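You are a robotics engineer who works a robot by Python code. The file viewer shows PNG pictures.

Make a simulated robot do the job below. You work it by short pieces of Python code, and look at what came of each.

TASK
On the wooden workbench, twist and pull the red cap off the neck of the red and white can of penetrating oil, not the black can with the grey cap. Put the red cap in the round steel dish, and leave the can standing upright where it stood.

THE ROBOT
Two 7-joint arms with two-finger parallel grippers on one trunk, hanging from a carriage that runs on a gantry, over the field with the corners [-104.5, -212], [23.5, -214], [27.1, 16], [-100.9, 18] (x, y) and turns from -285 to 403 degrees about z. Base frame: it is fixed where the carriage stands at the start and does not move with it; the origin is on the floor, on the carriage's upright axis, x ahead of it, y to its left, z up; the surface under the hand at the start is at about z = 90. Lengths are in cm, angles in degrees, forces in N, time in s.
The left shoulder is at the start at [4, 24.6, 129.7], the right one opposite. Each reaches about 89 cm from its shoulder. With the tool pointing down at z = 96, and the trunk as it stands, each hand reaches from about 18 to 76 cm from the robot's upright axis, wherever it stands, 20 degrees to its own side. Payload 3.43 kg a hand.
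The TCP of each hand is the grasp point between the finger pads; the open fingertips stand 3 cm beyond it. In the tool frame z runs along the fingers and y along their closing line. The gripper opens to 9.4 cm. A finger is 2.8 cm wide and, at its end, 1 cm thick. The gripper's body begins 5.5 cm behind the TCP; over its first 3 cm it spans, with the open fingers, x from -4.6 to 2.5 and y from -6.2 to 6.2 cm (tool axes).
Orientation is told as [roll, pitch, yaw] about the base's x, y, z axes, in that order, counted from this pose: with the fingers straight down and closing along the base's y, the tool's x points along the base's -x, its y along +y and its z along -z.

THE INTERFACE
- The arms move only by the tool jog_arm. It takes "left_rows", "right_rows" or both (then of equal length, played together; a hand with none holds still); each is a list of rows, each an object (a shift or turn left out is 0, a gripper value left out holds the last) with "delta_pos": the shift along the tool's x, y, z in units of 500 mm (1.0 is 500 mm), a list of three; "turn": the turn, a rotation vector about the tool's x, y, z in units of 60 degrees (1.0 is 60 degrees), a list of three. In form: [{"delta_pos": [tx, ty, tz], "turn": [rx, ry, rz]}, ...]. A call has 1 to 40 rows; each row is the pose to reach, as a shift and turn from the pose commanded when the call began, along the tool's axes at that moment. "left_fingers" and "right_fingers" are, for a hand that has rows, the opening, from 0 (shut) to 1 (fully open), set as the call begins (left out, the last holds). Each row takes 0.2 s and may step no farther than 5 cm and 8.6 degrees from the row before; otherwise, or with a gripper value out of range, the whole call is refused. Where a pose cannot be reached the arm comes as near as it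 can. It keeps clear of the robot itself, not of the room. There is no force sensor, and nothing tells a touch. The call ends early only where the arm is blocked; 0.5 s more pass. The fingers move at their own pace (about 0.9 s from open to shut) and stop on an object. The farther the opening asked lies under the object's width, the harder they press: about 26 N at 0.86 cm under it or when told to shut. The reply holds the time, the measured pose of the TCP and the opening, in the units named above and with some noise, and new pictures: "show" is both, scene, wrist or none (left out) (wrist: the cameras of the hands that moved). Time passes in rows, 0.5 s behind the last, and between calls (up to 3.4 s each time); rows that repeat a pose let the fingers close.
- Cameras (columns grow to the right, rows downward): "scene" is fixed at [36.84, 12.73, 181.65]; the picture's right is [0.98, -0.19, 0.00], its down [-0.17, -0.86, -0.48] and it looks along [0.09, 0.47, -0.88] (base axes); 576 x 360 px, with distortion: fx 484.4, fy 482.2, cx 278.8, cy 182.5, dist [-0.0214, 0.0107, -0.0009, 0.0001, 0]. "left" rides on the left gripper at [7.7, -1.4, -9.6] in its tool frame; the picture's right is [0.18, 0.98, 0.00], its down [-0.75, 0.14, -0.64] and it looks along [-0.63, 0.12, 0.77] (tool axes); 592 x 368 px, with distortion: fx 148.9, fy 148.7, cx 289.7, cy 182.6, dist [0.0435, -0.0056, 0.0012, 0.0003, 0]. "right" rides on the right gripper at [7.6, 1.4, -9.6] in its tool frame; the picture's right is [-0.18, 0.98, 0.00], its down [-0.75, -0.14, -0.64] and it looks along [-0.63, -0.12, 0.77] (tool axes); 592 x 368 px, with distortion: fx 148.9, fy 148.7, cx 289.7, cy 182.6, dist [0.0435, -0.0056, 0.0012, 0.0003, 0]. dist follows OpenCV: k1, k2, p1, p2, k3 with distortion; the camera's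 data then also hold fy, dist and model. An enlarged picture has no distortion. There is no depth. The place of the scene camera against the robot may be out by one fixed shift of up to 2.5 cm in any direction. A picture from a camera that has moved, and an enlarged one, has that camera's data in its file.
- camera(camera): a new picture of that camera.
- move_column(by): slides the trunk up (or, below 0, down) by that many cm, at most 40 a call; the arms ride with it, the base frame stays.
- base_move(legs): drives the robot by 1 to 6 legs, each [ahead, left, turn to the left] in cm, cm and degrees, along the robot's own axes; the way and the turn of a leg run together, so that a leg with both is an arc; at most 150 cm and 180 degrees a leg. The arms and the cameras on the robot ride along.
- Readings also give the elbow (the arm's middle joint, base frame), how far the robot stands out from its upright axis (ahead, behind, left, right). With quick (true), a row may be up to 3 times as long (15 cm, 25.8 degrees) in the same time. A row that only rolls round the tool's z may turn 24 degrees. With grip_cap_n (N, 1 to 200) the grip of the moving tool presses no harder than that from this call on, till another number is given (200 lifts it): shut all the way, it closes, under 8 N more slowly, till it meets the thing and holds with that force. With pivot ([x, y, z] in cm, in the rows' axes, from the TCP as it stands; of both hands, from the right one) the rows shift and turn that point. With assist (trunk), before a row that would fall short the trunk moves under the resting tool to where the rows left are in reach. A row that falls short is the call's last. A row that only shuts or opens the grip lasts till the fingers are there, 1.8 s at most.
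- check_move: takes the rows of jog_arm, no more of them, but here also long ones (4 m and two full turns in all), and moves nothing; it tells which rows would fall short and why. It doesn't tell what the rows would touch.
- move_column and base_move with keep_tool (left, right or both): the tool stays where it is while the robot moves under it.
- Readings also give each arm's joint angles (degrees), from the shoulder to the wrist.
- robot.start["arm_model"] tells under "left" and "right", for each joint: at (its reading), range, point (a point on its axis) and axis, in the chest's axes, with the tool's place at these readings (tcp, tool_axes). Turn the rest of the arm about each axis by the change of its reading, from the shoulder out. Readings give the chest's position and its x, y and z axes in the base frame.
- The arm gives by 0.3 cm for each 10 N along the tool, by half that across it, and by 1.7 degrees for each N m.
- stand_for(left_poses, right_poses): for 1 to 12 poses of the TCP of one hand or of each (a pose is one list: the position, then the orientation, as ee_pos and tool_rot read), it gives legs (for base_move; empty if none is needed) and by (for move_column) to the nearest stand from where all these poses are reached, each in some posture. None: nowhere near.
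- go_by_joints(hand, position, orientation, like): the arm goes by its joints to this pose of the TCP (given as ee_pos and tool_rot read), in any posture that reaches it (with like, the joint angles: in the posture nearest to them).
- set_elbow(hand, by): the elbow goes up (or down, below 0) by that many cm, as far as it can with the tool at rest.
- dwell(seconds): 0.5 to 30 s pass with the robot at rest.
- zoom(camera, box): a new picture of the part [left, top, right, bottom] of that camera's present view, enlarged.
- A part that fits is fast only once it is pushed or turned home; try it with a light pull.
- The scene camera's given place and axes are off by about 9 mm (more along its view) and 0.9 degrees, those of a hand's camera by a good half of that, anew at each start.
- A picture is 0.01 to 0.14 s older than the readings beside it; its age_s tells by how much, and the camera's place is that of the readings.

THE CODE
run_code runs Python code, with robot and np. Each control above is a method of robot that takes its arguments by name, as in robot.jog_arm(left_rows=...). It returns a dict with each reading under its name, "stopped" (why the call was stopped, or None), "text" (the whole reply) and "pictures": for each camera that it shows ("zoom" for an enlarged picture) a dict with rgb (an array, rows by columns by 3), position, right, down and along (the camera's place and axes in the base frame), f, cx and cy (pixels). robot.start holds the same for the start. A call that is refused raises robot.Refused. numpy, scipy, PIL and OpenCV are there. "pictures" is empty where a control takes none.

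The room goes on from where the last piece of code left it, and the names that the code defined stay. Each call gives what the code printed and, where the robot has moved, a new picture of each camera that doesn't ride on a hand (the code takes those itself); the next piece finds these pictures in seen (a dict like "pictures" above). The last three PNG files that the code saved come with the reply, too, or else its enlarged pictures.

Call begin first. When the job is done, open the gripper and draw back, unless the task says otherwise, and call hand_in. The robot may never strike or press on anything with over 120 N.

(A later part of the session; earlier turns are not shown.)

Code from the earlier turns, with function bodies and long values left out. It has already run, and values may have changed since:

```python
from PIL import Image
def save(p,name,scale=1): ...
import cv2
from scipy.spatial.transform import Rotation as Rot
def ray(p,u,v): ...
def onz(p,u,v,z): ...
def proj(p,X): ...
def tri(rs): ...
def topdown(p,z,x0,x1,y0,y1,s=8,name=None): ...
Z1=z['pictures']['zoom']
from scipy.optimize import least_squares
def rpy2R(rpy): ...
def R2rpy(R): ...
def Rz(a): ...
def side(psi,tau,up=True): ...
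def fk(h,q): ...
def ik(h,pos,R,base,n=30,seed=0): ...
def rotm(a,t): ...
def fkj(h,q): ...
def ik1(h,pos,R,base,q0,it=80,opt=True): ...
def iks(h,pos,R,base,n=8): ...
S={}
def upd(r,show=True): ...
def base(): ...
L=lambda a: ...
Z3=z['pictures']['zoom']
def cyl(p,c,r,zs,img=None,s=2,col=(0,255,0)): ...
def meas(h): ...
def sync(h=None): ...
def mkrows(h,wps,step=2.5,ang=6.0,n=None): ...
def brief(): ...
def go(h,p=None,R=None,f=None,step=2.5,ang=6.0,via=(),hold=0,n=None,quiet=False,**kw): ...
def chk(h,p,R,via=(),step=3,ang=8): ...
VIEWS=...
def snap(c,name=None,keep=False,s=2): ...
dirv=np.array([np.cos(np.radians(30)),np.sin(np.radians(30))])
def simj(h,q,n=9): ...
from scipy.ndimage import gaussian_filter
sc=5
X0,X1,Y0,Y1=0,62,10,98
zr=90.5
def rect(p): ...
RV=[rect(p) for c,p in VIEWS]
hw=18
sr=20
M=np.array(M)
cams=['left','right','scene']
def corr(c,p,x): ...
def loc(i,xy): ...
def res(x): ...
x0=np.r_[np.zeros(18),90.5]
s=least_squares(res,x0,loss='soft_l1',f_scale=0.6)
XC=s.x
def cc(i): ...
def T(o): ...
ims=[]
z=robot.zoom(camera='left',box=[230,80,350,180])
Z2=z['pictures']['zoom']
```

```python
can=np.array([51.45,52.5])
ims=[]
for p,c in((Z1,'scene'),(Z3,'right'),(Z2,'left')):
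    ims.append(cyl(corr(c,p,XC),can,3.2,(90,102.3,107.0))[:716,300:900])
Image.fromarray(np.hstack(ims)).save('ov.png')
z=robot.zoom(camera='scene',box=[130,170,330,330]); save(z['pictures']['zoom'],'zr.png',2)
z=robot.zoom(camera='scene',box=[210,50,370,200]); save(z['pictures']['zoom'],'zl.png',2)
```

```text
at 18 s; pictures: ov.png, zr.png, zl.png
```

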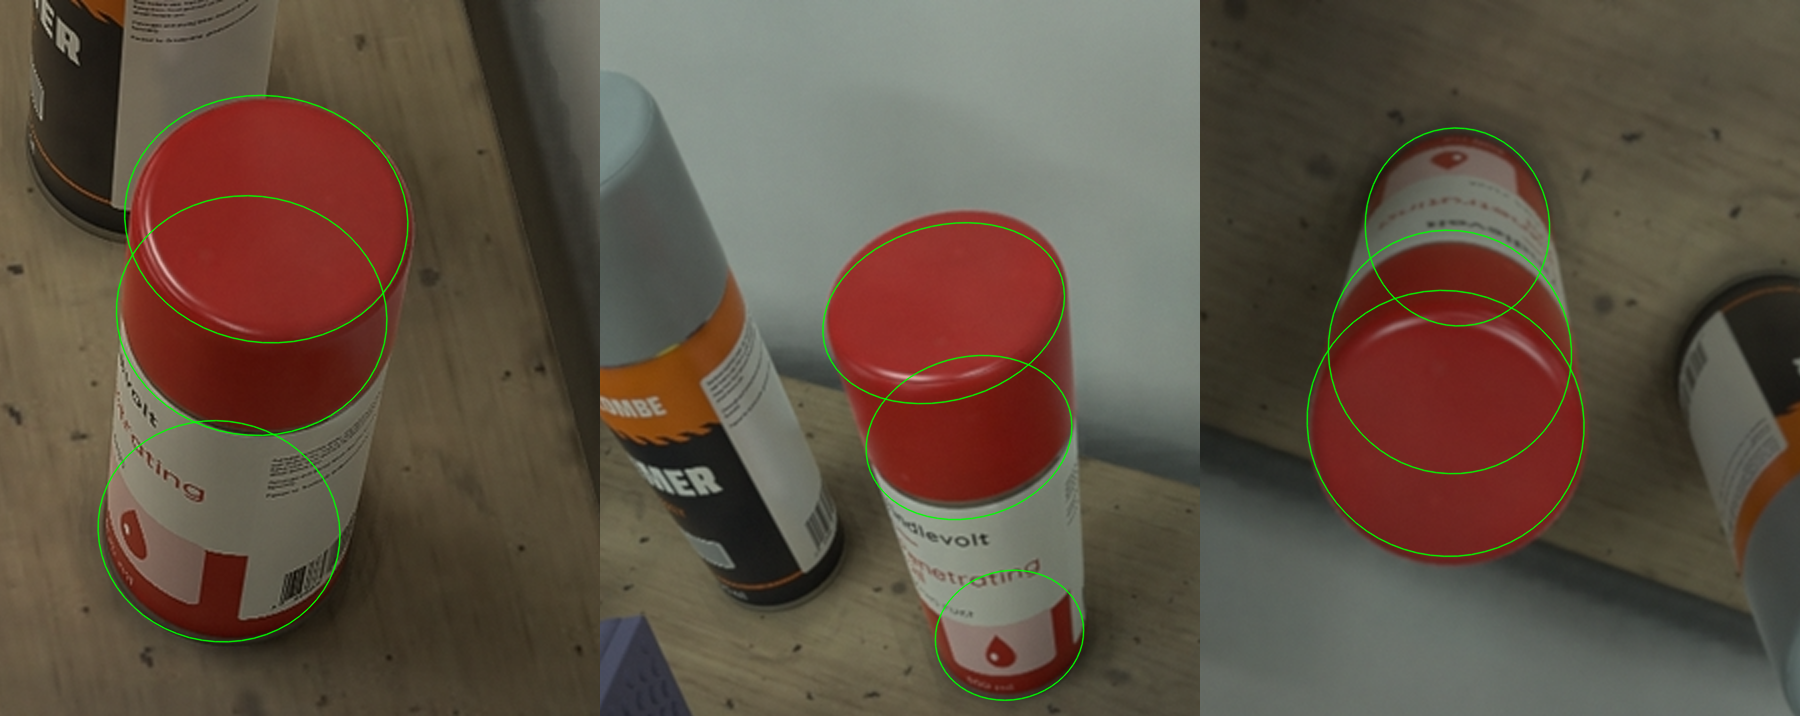

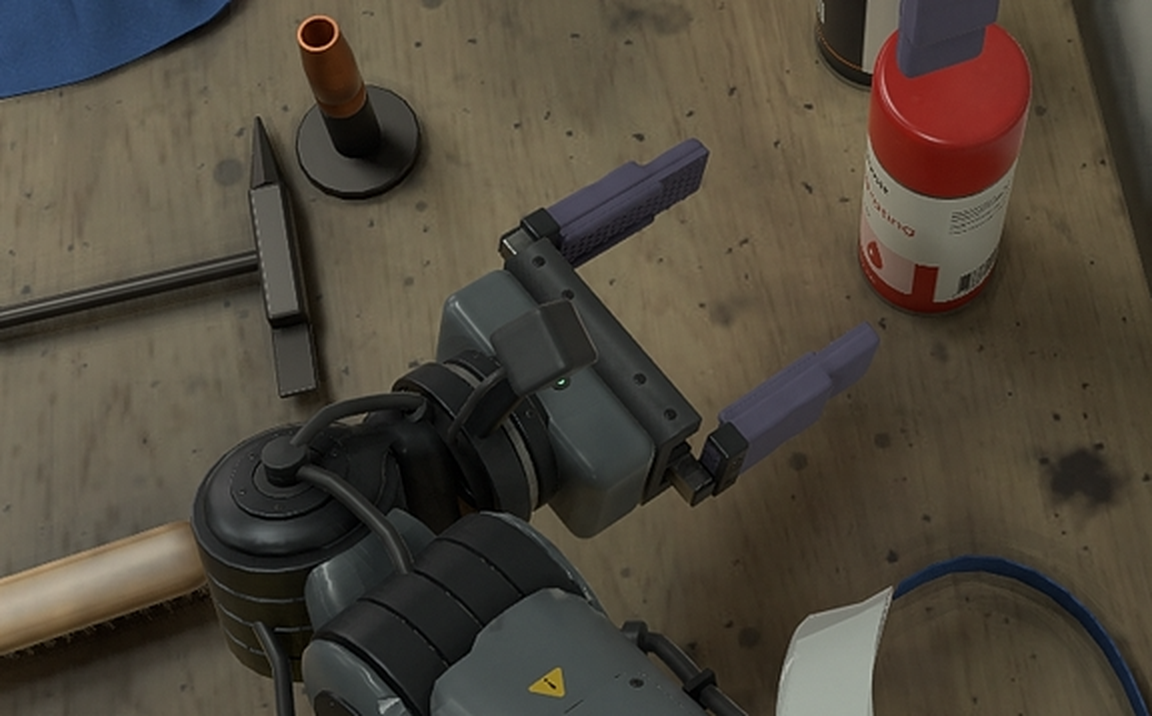

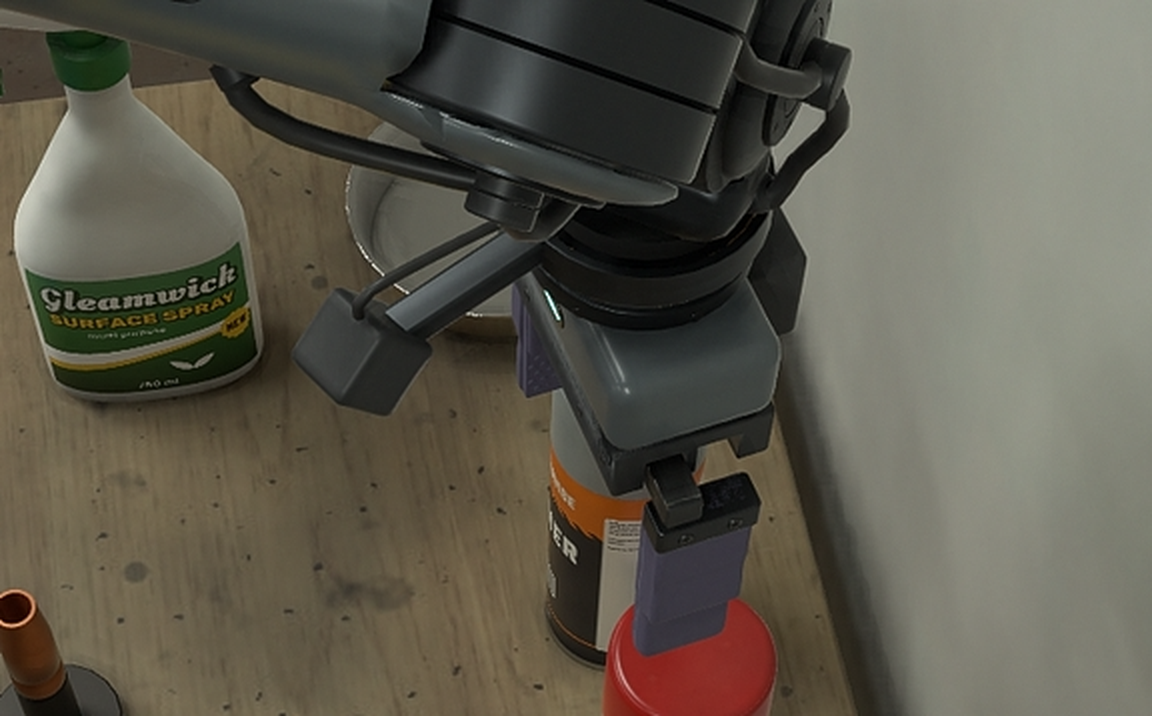

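```python
can=np.array([51.65,52.5])
Rh=side(30,15)
chk('right',np.r_[can,98],Rh,via=[(np.r_[can-7*dirv,100],Rh)])
go('right',np.r_[can-7*dirv,99.5],Rh,step=1.5,hold=1)
b=base(); print(fkj('right',S['right_joint angles'])[2]@Rz(b[2]).T+[b[0],b[1],b[3]])
p=snap('right'); Image.fromarray(cyl(corr('right',p,XC),can,3.2,(90,102.6,107.3))).save('r.png')
snap('left','l.png')
z=robot.zoom(camera='scene',box=[130,170,380,360]); save(z['pictures']['zoom'],'zr.png',2)
```

```text
every row is in reach
right err [0.07 0.13 0.13] [ 0.1  -0.17  0.1 ] w 9.4
left [48.13, 52.02, 123.01] [0.2, 0.0, 9.8] w 9.38 q [127.4, 12.8, -128.5, 79.3, -69.2, 40.7, 134.9] elb [18.39, 55.93, 153.61]
right [45.66, 49.13, 99.63] [0.0, 75.2, -149.9] w 9.4 q [74.4, -3.6, -123.6, 84.9, 7.1, -85.3, -64.5] elb [43.74, 12.86, 123.99]
t 20.0 chest [3.01, 14.82, 134.57] stopped None
[[ 14.25   1.05 134.57]
 [ 17.47  -5.5  134.57]
 [ 25.96  -0.61 131.85]
 [ 44.05  12.85 123.85]
 [ 33.5   33.93 107.86]
 [ 29.79  39.9  104.45]
 [ 34.4   42.55 103.03]]
at 20 s; pictures: scene, r.png, l.png, zr.png
```

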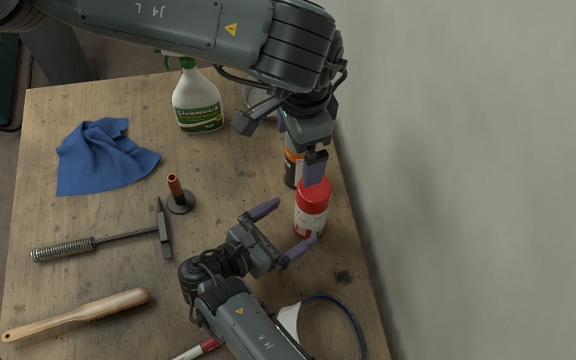

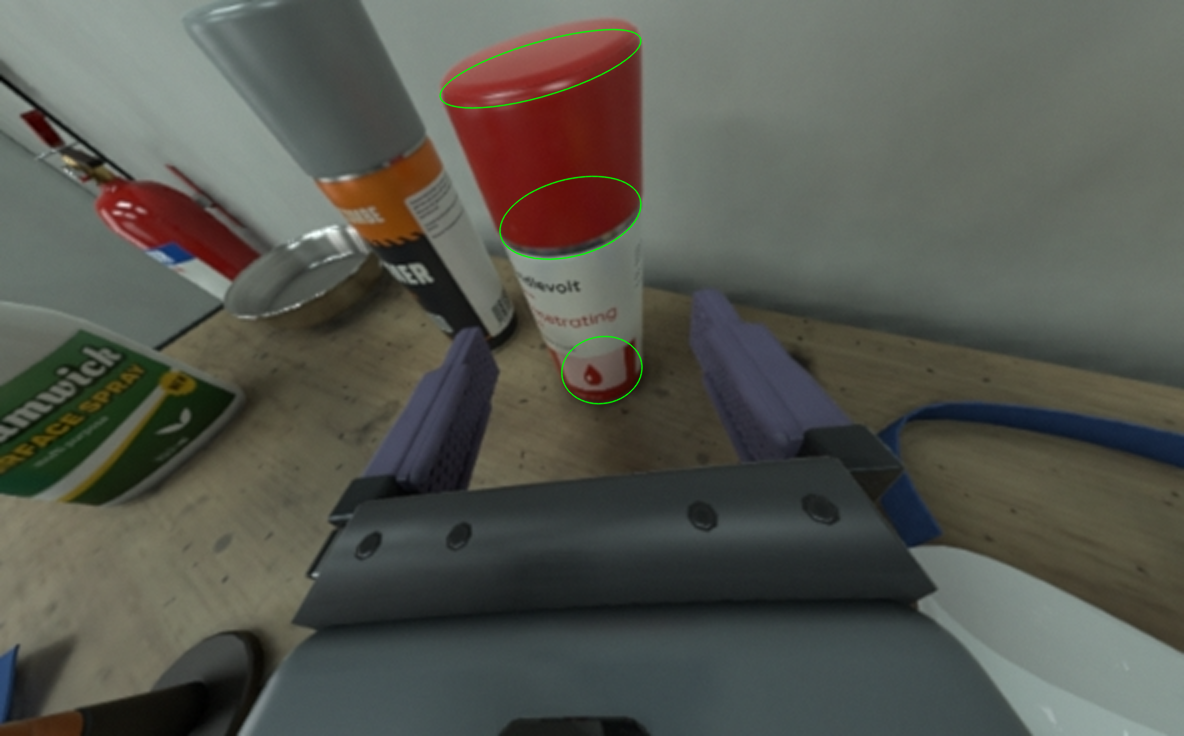

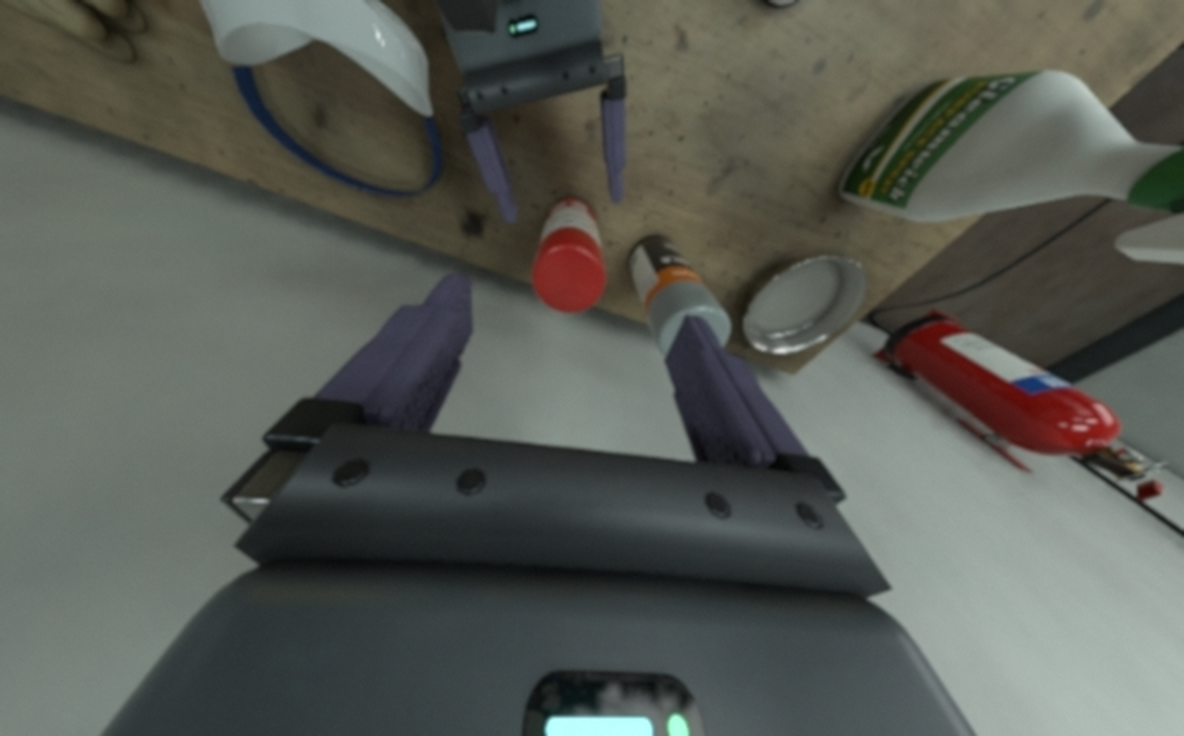

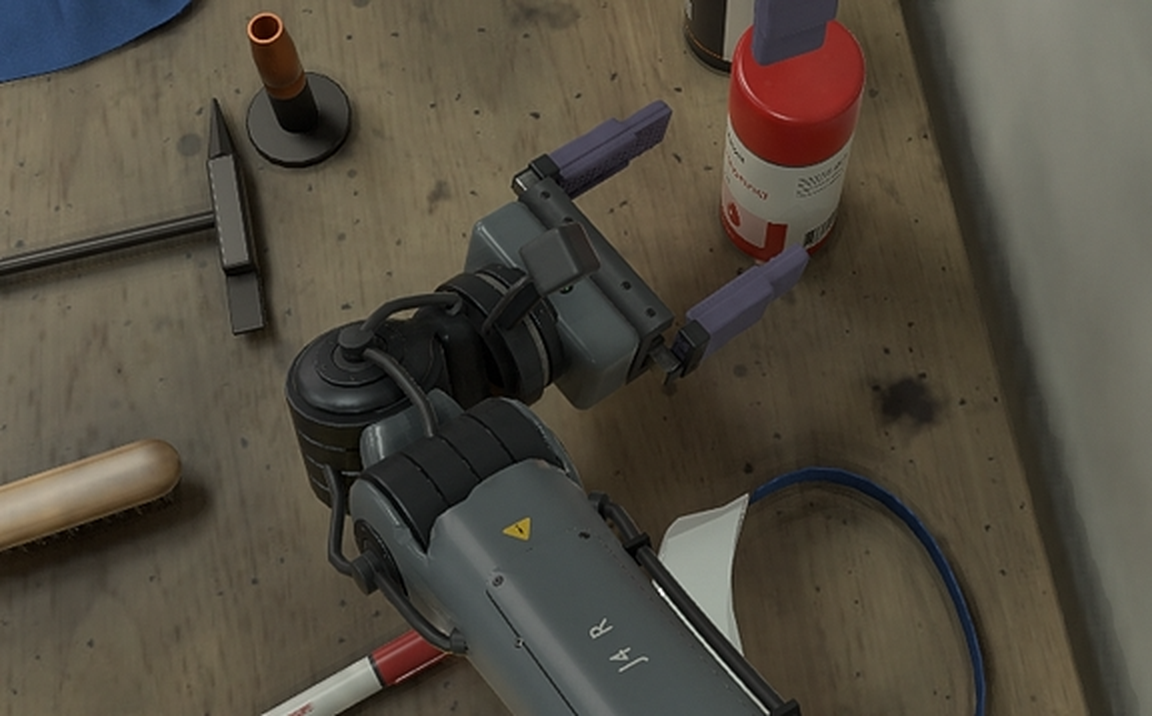

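```python
go('right',np.r_[can,98],Rh,step=1.0,hold=2)
p=snap('right'); Image.fromarray(cyl(corr('right',p,XC),can,3.2,(90,98,102.8))).save('r.png')
z=robot.zoom(camera='left',box=[220,50,350,170]); save(z['pictures']['zoom'],'zl.png',2)
z=robot.zoom(camera='scene',box=[250,160,380,270]); save(z['pictures']['zoom'],'zr.png',2)
```

```text
right err [0.02 0.04 0.1 ] [ 0.1  -0.17  0.1 ] w 9.4
left [48.13, 52.02, 123.01] [0.2, 0.0, 9.8] w 9.38 q [127.4, 12.8, -128.5, 79.3, -69.2, 40.7, 134.9] elb [18.39, 55.93, 153.61]
right [51.67, 52.54, 98.1] [0.0, 75.2, -149.9] w 9.4 q [71.8, -6.0, -121.8, 69.4, 5.1, -73.1, -64.3] elb [42.77, 14.06, 122.34]
t 22.1 chest [3.01, 14.81, 134.56] stopped None
at 22 s; pictures: scene, r.png, zl.png, zr.png
```

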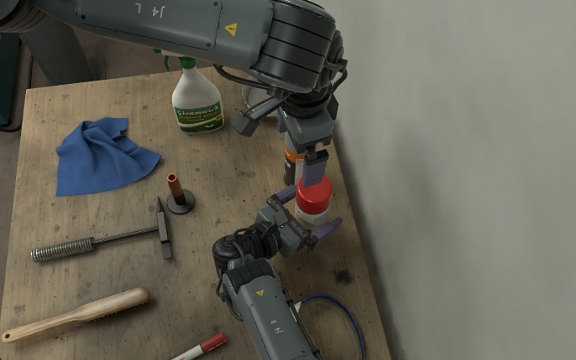

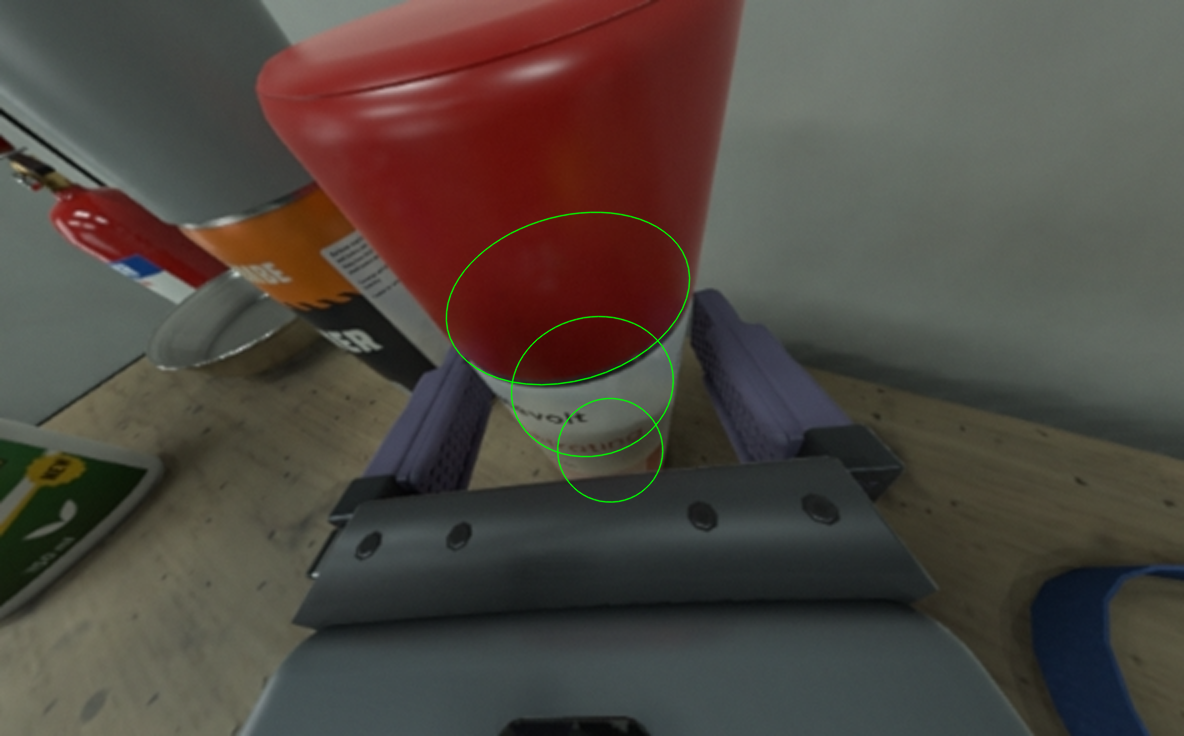

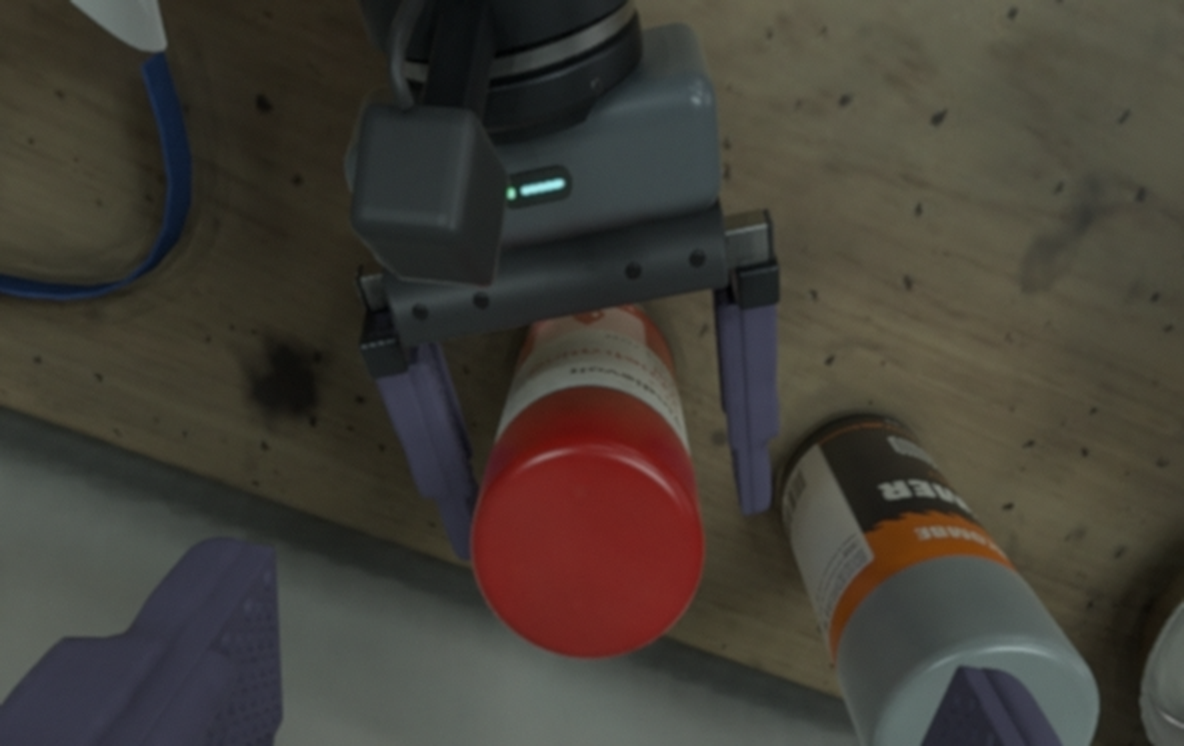

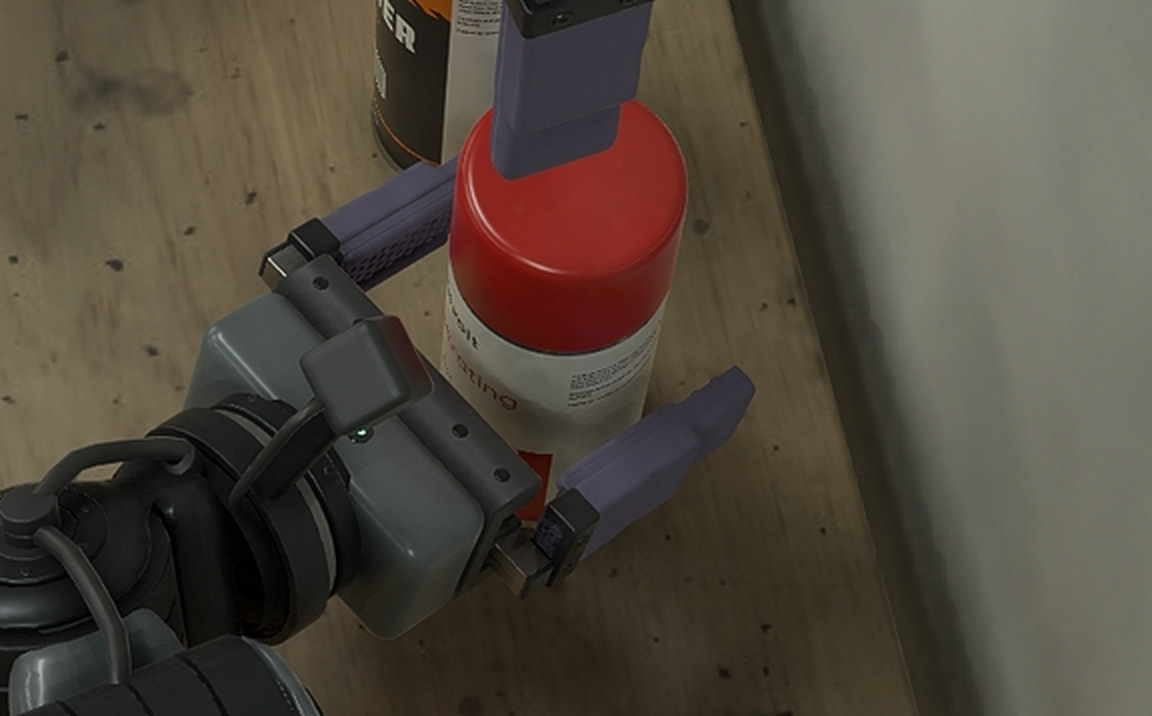

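```python
go('right',f=0.76,hold=2,quiet=True)
go('right',f=0.0,hold=5)
Rl=rpy2R([0,0,0])
go('left',np.r_[can,114],Rl,via=[(np.r_[can,121],Rl)],step=1.5,hold=1,f=0.92)
p=snap('left'); Image.fromarray(cyl(corr('left',p,XC),can,3.25,(102.8,107.4))).save('l.png')
snap('right','r.png')
z=robot.zoom(camera='scene',box=[220,120,380,270]); save(z['pictures']['zoom'],'zr.png',2)
```

```text
right err [0.03 0.05 0.11] [ 0.1  -0.17  0.1 ] w 7.08
right err [0.04 0.04 0.11] [ 0.12 -0.16  0.1 ] w 7.0
left [48.13, 52.03, 123.01] [0.2, 0.0, 9.8] w 9.38 q [127.4, 12.8, -128.5, 79.3, -69.2, 40.7, 134.9] elb [18.39, 55.93, 153.61]
right [51.69, 52.54, 98.11] [-0.1, 75.2, -150.0] w 7.0 q [71.8, -6.0, -121.8, 69.4, 5.2, -73.1, -64.3] elb [42.75, 13.87, 122.8]
t 25.3 chest [3.02, 14.82, 134.56] stopped None
left err [ 0.1   0.04 -0.24] [ 0.2  0.2 -0.1] w 8.64
left [51.75, 52.54, 113.76] [0.2, 0.2, -0.1] w 8.64 q [115.4, 8.6, -129.8, 69.9, -64.8, 35.4, 123.9] elb [22.78, 55.03, 147.35]
right [51.69, 52.54, 98.11] [0.0, 75.2, -149.9] w 7.0 q [71.9, -6.0, -121.8, 69.6, 5.1, -73.1, -64.3] elb [43.07, 13.95, 122.55]
t 27.3 chest [3.06, 14.85, 134.62] stopped None
at 27 s; pictures: scene, l.png, r.png, zr.png
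```

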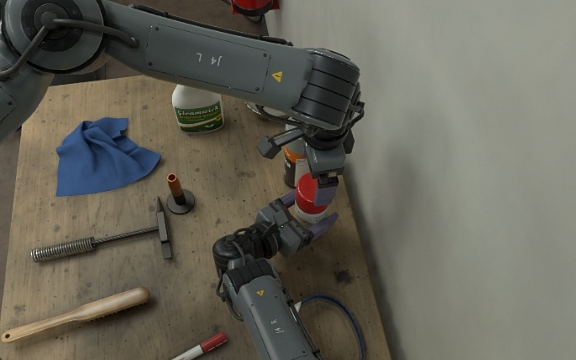

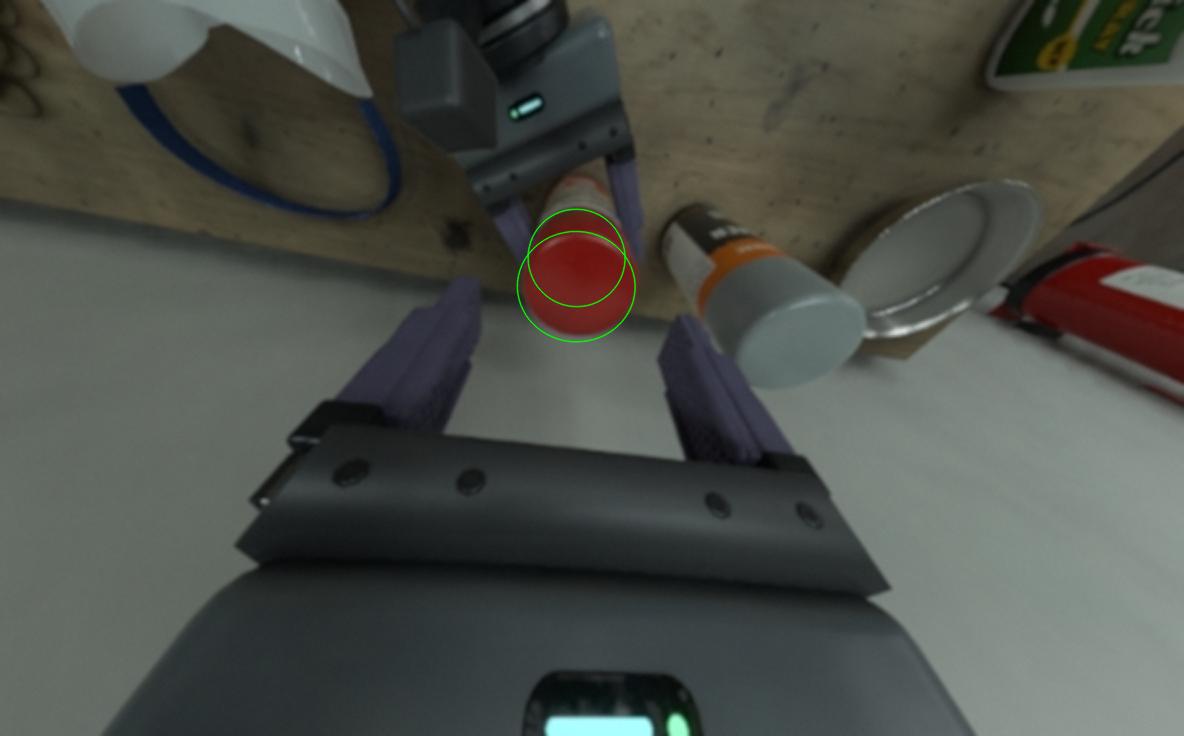

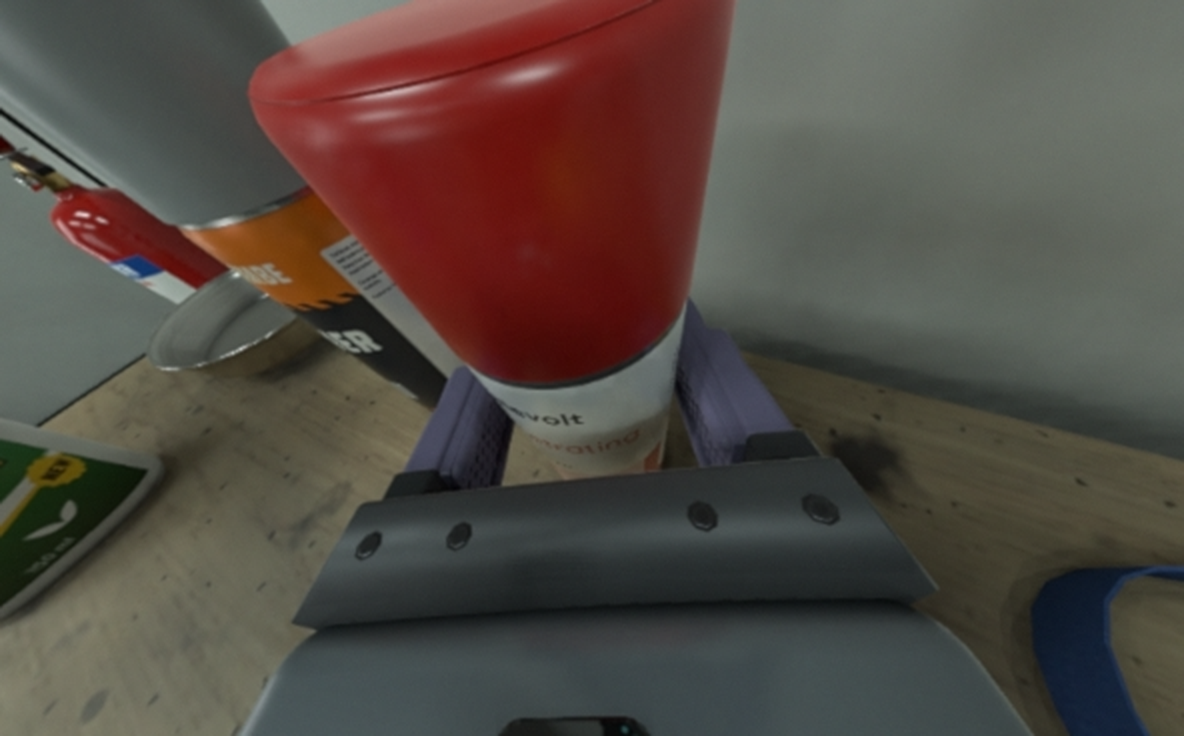

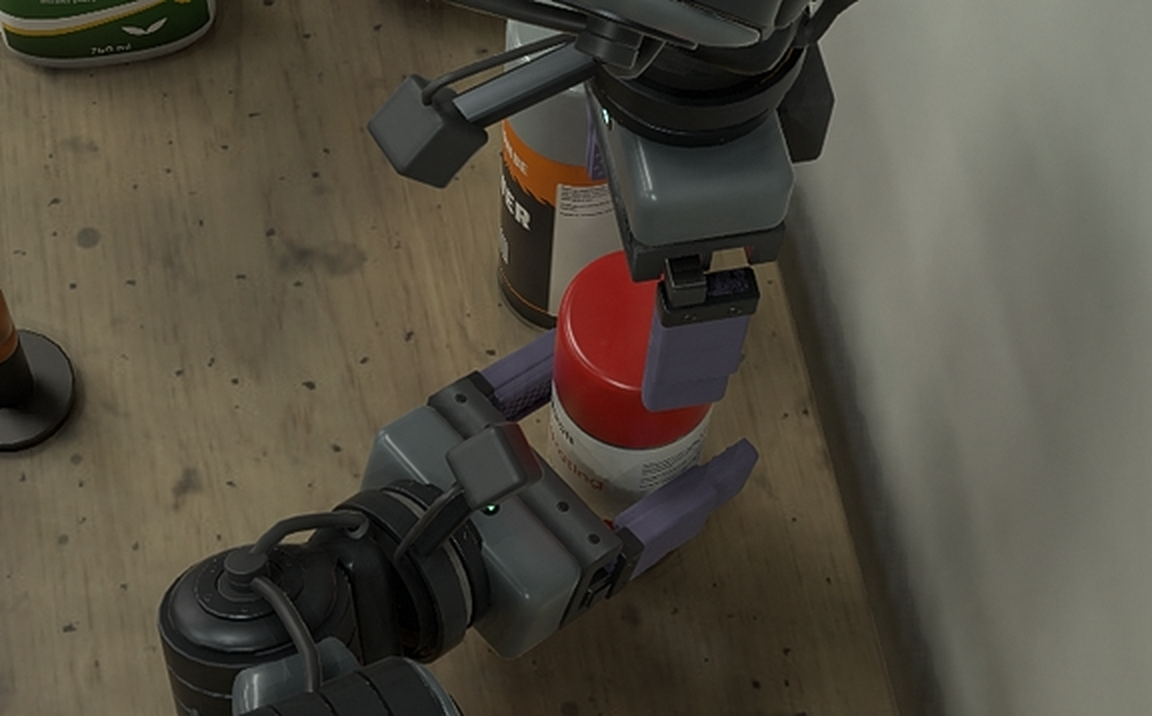

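```python
z=robot.zoom(camera='left',box=[230,70,350,180]); pz=z['pictures']['zoom']; Image.fromarray(cyl(corr('left',pz,XC),can,3.3,(98,102.8,107.4))).save('zl.png')
z=robot.zoom(camera='right',box=[190,140,410,260]); pz=z['pictures']['zoom']; Image.fromarray(cyl(corr('right',pz,XC),can,3.3,(98,102.8))).save('zr.png')
z=robot.zoom(camera='scene',box=[265,175,355,250]); save(z['pictures']['zoom'],'zs.png',2)
```

```text
at 27 s; pictures: zl.png, zr.png, zs.png
```

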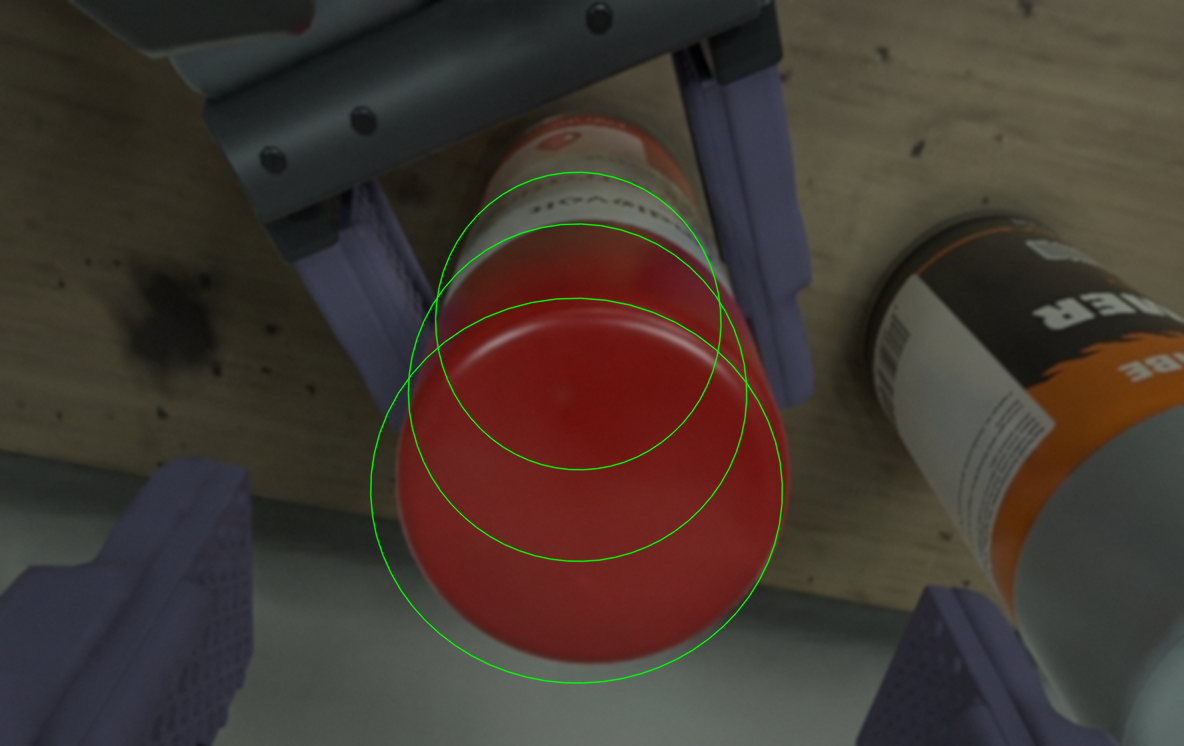

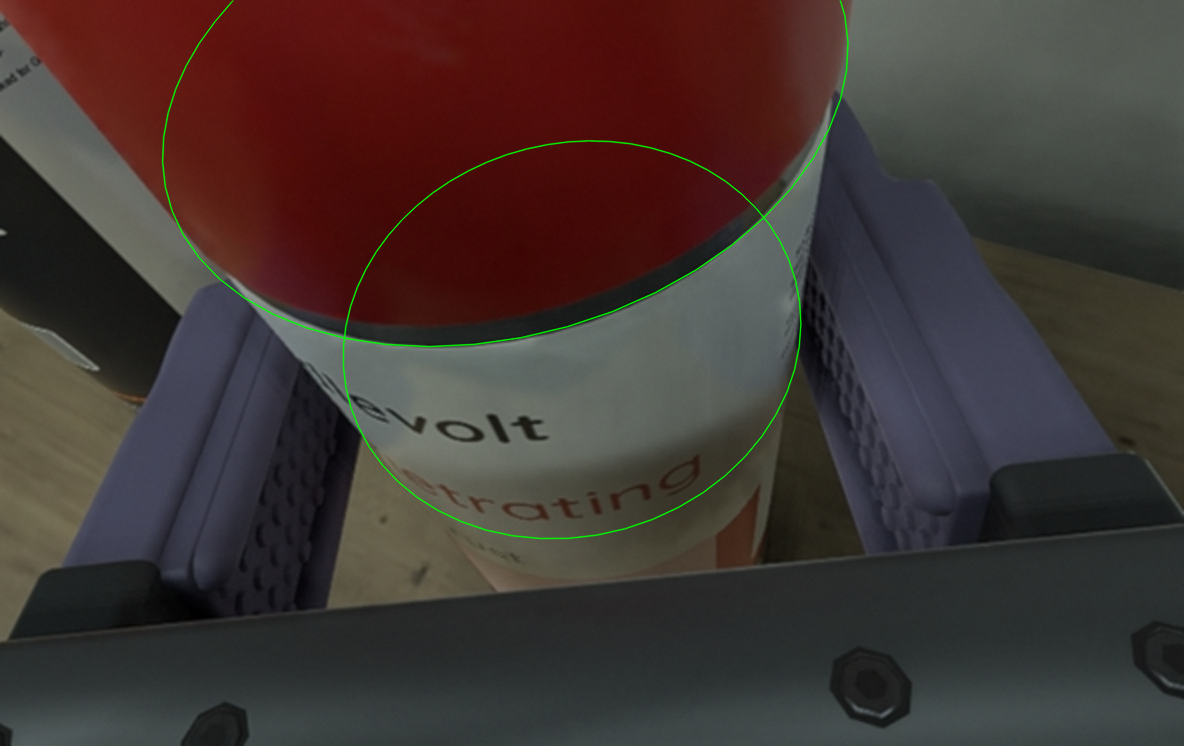

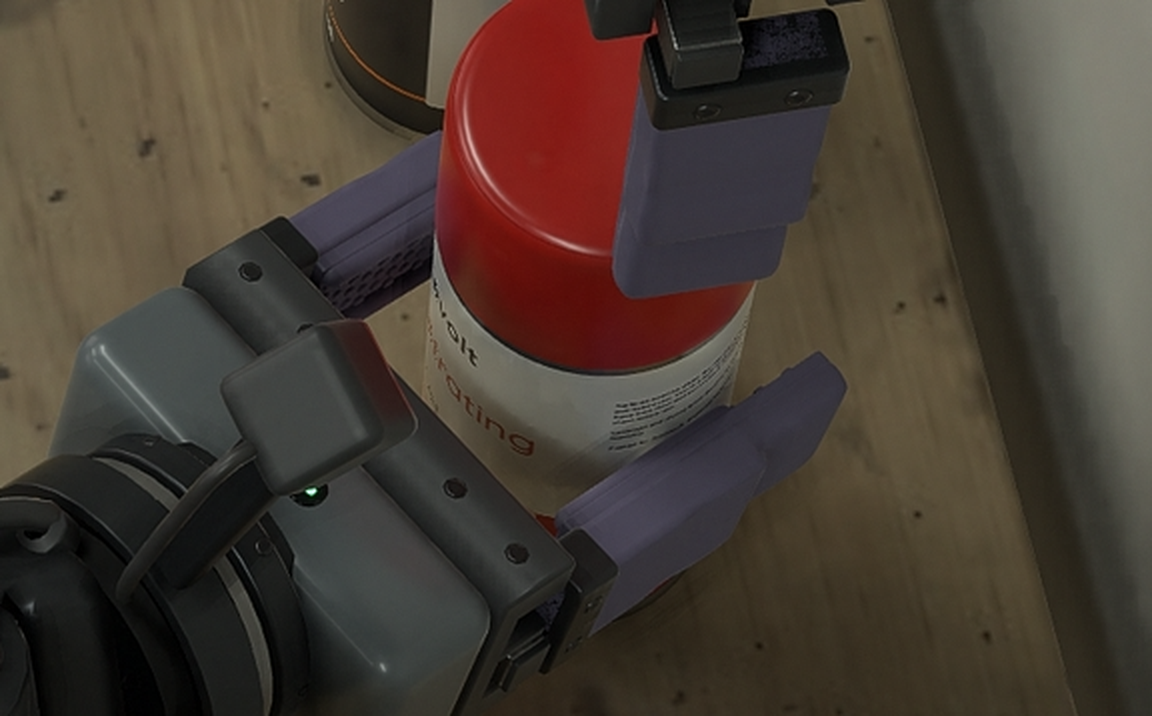

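```python
capc=np.array([51.52,52.6])
go('left',np.r_[capc,109.5],Rl,step=1.0,hold=1,quiet=True)
go('left',np.r_[capc,106.6],Rl,step=0.8,hold=2)
snap('left','l.png')
snap('right','r.png')
z=robot.zoom(camera='scene',box=[240,140,380,260]); save(z['pictures']['zoom'],'zs.png',2)
```

```text
left err [-0.07  0.04 -0.13] [ 0.2  0.1 -0. ] w 8.64
left err [ 0.18 -0.02 -0.14] [ 0.2  0.2 -0.1] w 8.64
left [51.7, 52.58, 106.46] [0.2, 0.2, -0.1] w 8.64 q [105.9, 9.9, -126.4, 67.8, -64.3, 26.7, 122.7] elb [24.17, 56.23, 141.94]
right [51.69, 52.54, 98.11] [0.0, 75.2, -149.9] w 7.0 q [71.8, -6.0, -121.8, 69.5, 5.1, -73.1, -64.3] elb [43.07, 13.95, 122.55]
t 30.1 chest [3.06, 14.85, 134.67] stopped None
at 30 s; pictures: scene, l.png, r.png, zs.png
```

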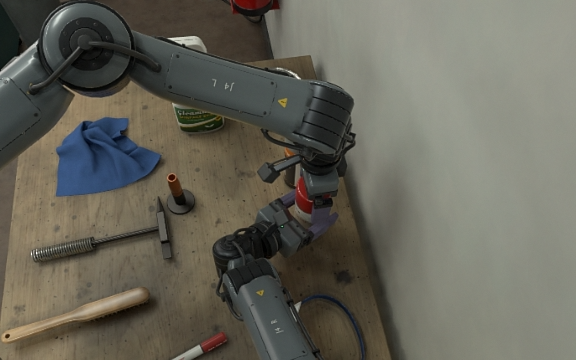

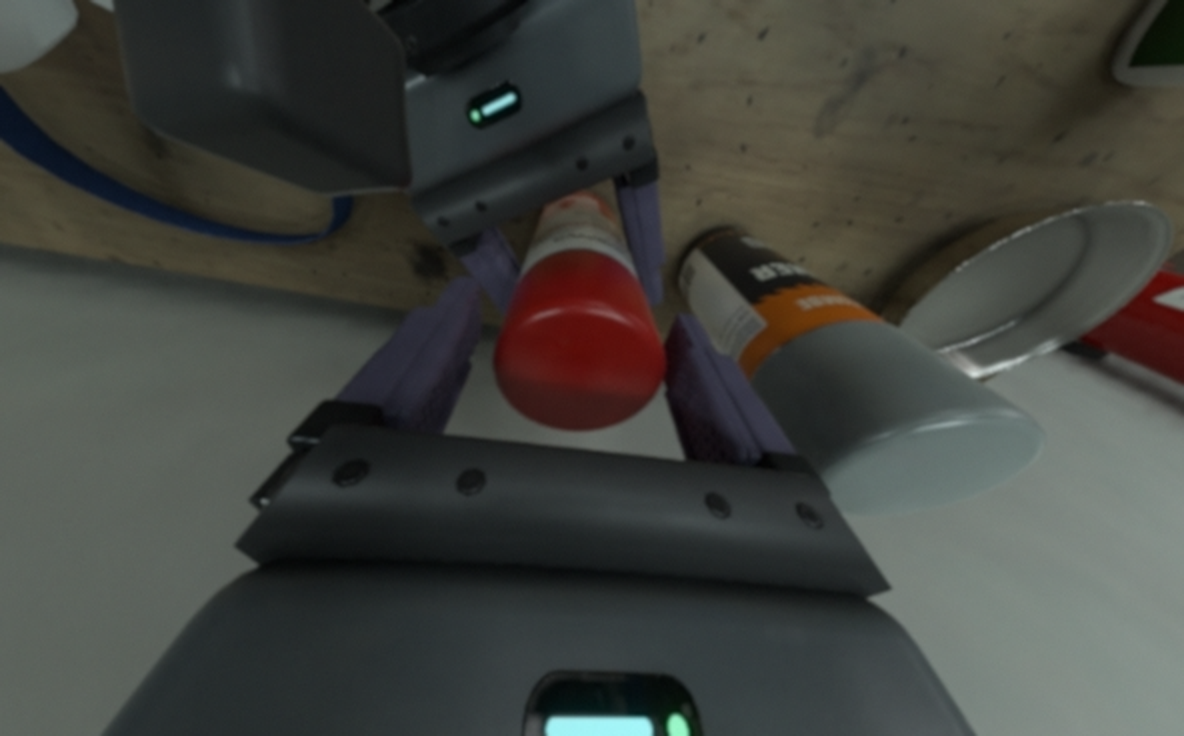

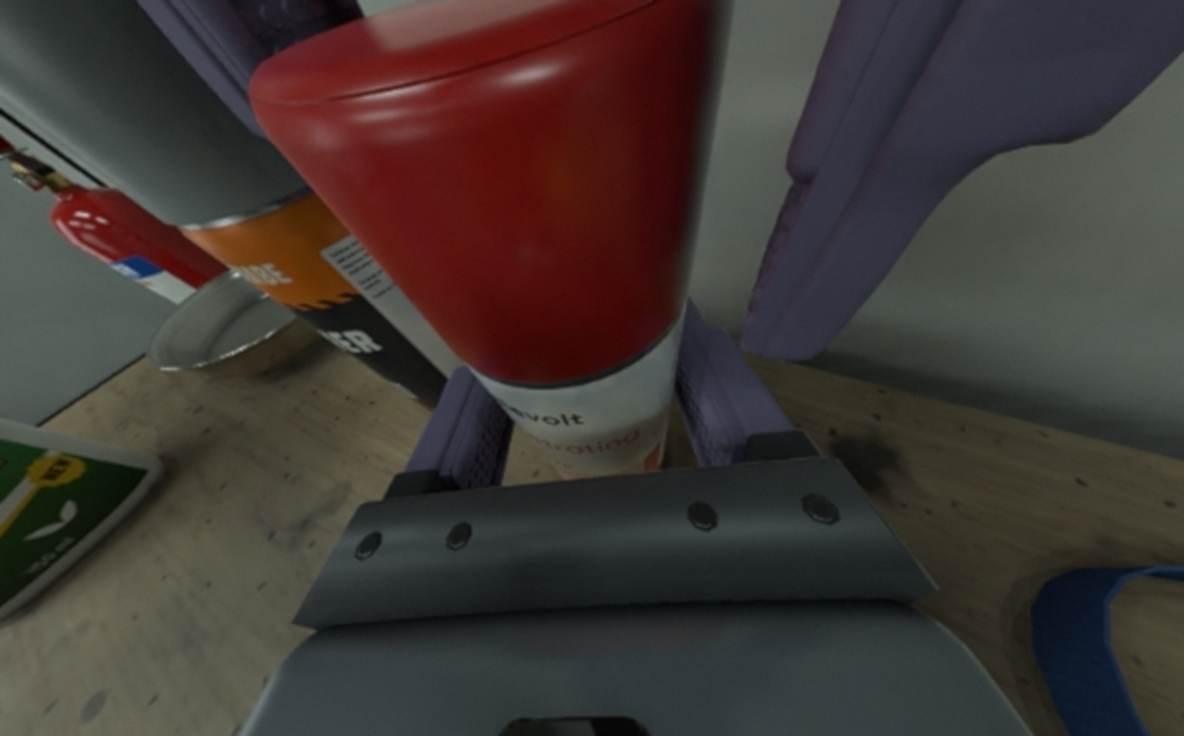

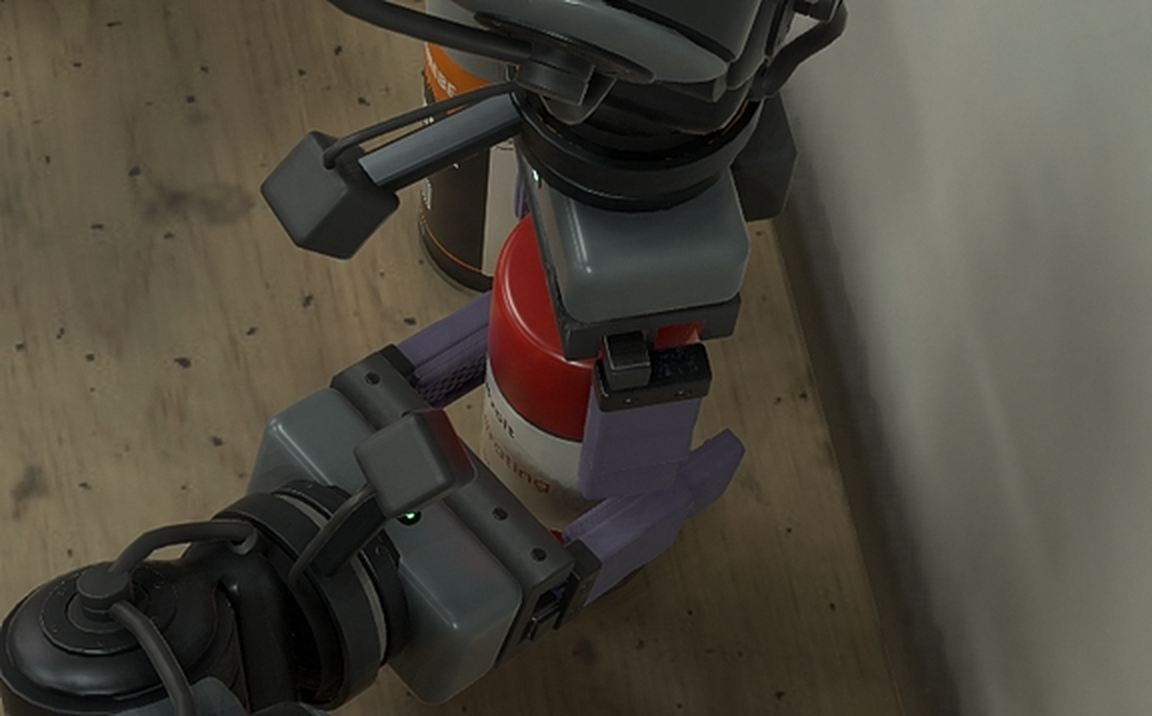

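```python
capc=np.array([51.42,52.82])
go('left',np.r_[capc,106.6],Rl,hold=1,f=0.79,quiet=True)
z=robot.zoom(camera='left',box=[200,110,380,230]); save(z['pictures']['zoom'],'zl0.png',2)
go('left',f=0.0,hold=5)
z=robot.zoom(camera='left',box=[200,110,380,230]); save(z['pictures']['zoom'],'zl.png',2)
PR0=snap('right','r.png')
```

```text
left err [ 0.08 -0.07 -0.07] [ 0.2  0.2 -0.1] w 7.39
left err [ 0.09 -0.12 -0.06] [ 0.   0.2 -0.5] w 6.5
left [51.51, 52.7, 106.54] [0.0, 0.2, -0.5] w 6.5 q [106.0, 10.2, -126.4, 67.9, -64.2, 26.8, 122.1] elb [23.92, 56.59, 142.05]
right [51.7, 52.57, 98.12] [0.7, 75.1, -149.3] w 7.0 q [71.9, -6.0, -121.8, 69.5, 5.0, -72.9, -64.4] elb [42.58, 13.53, 122.7]
t 32.7 chest [3.07, 14.85, 134.67] stopped None
at 33 s; pictures: scene, zl0.png, zl.png, r.png
```

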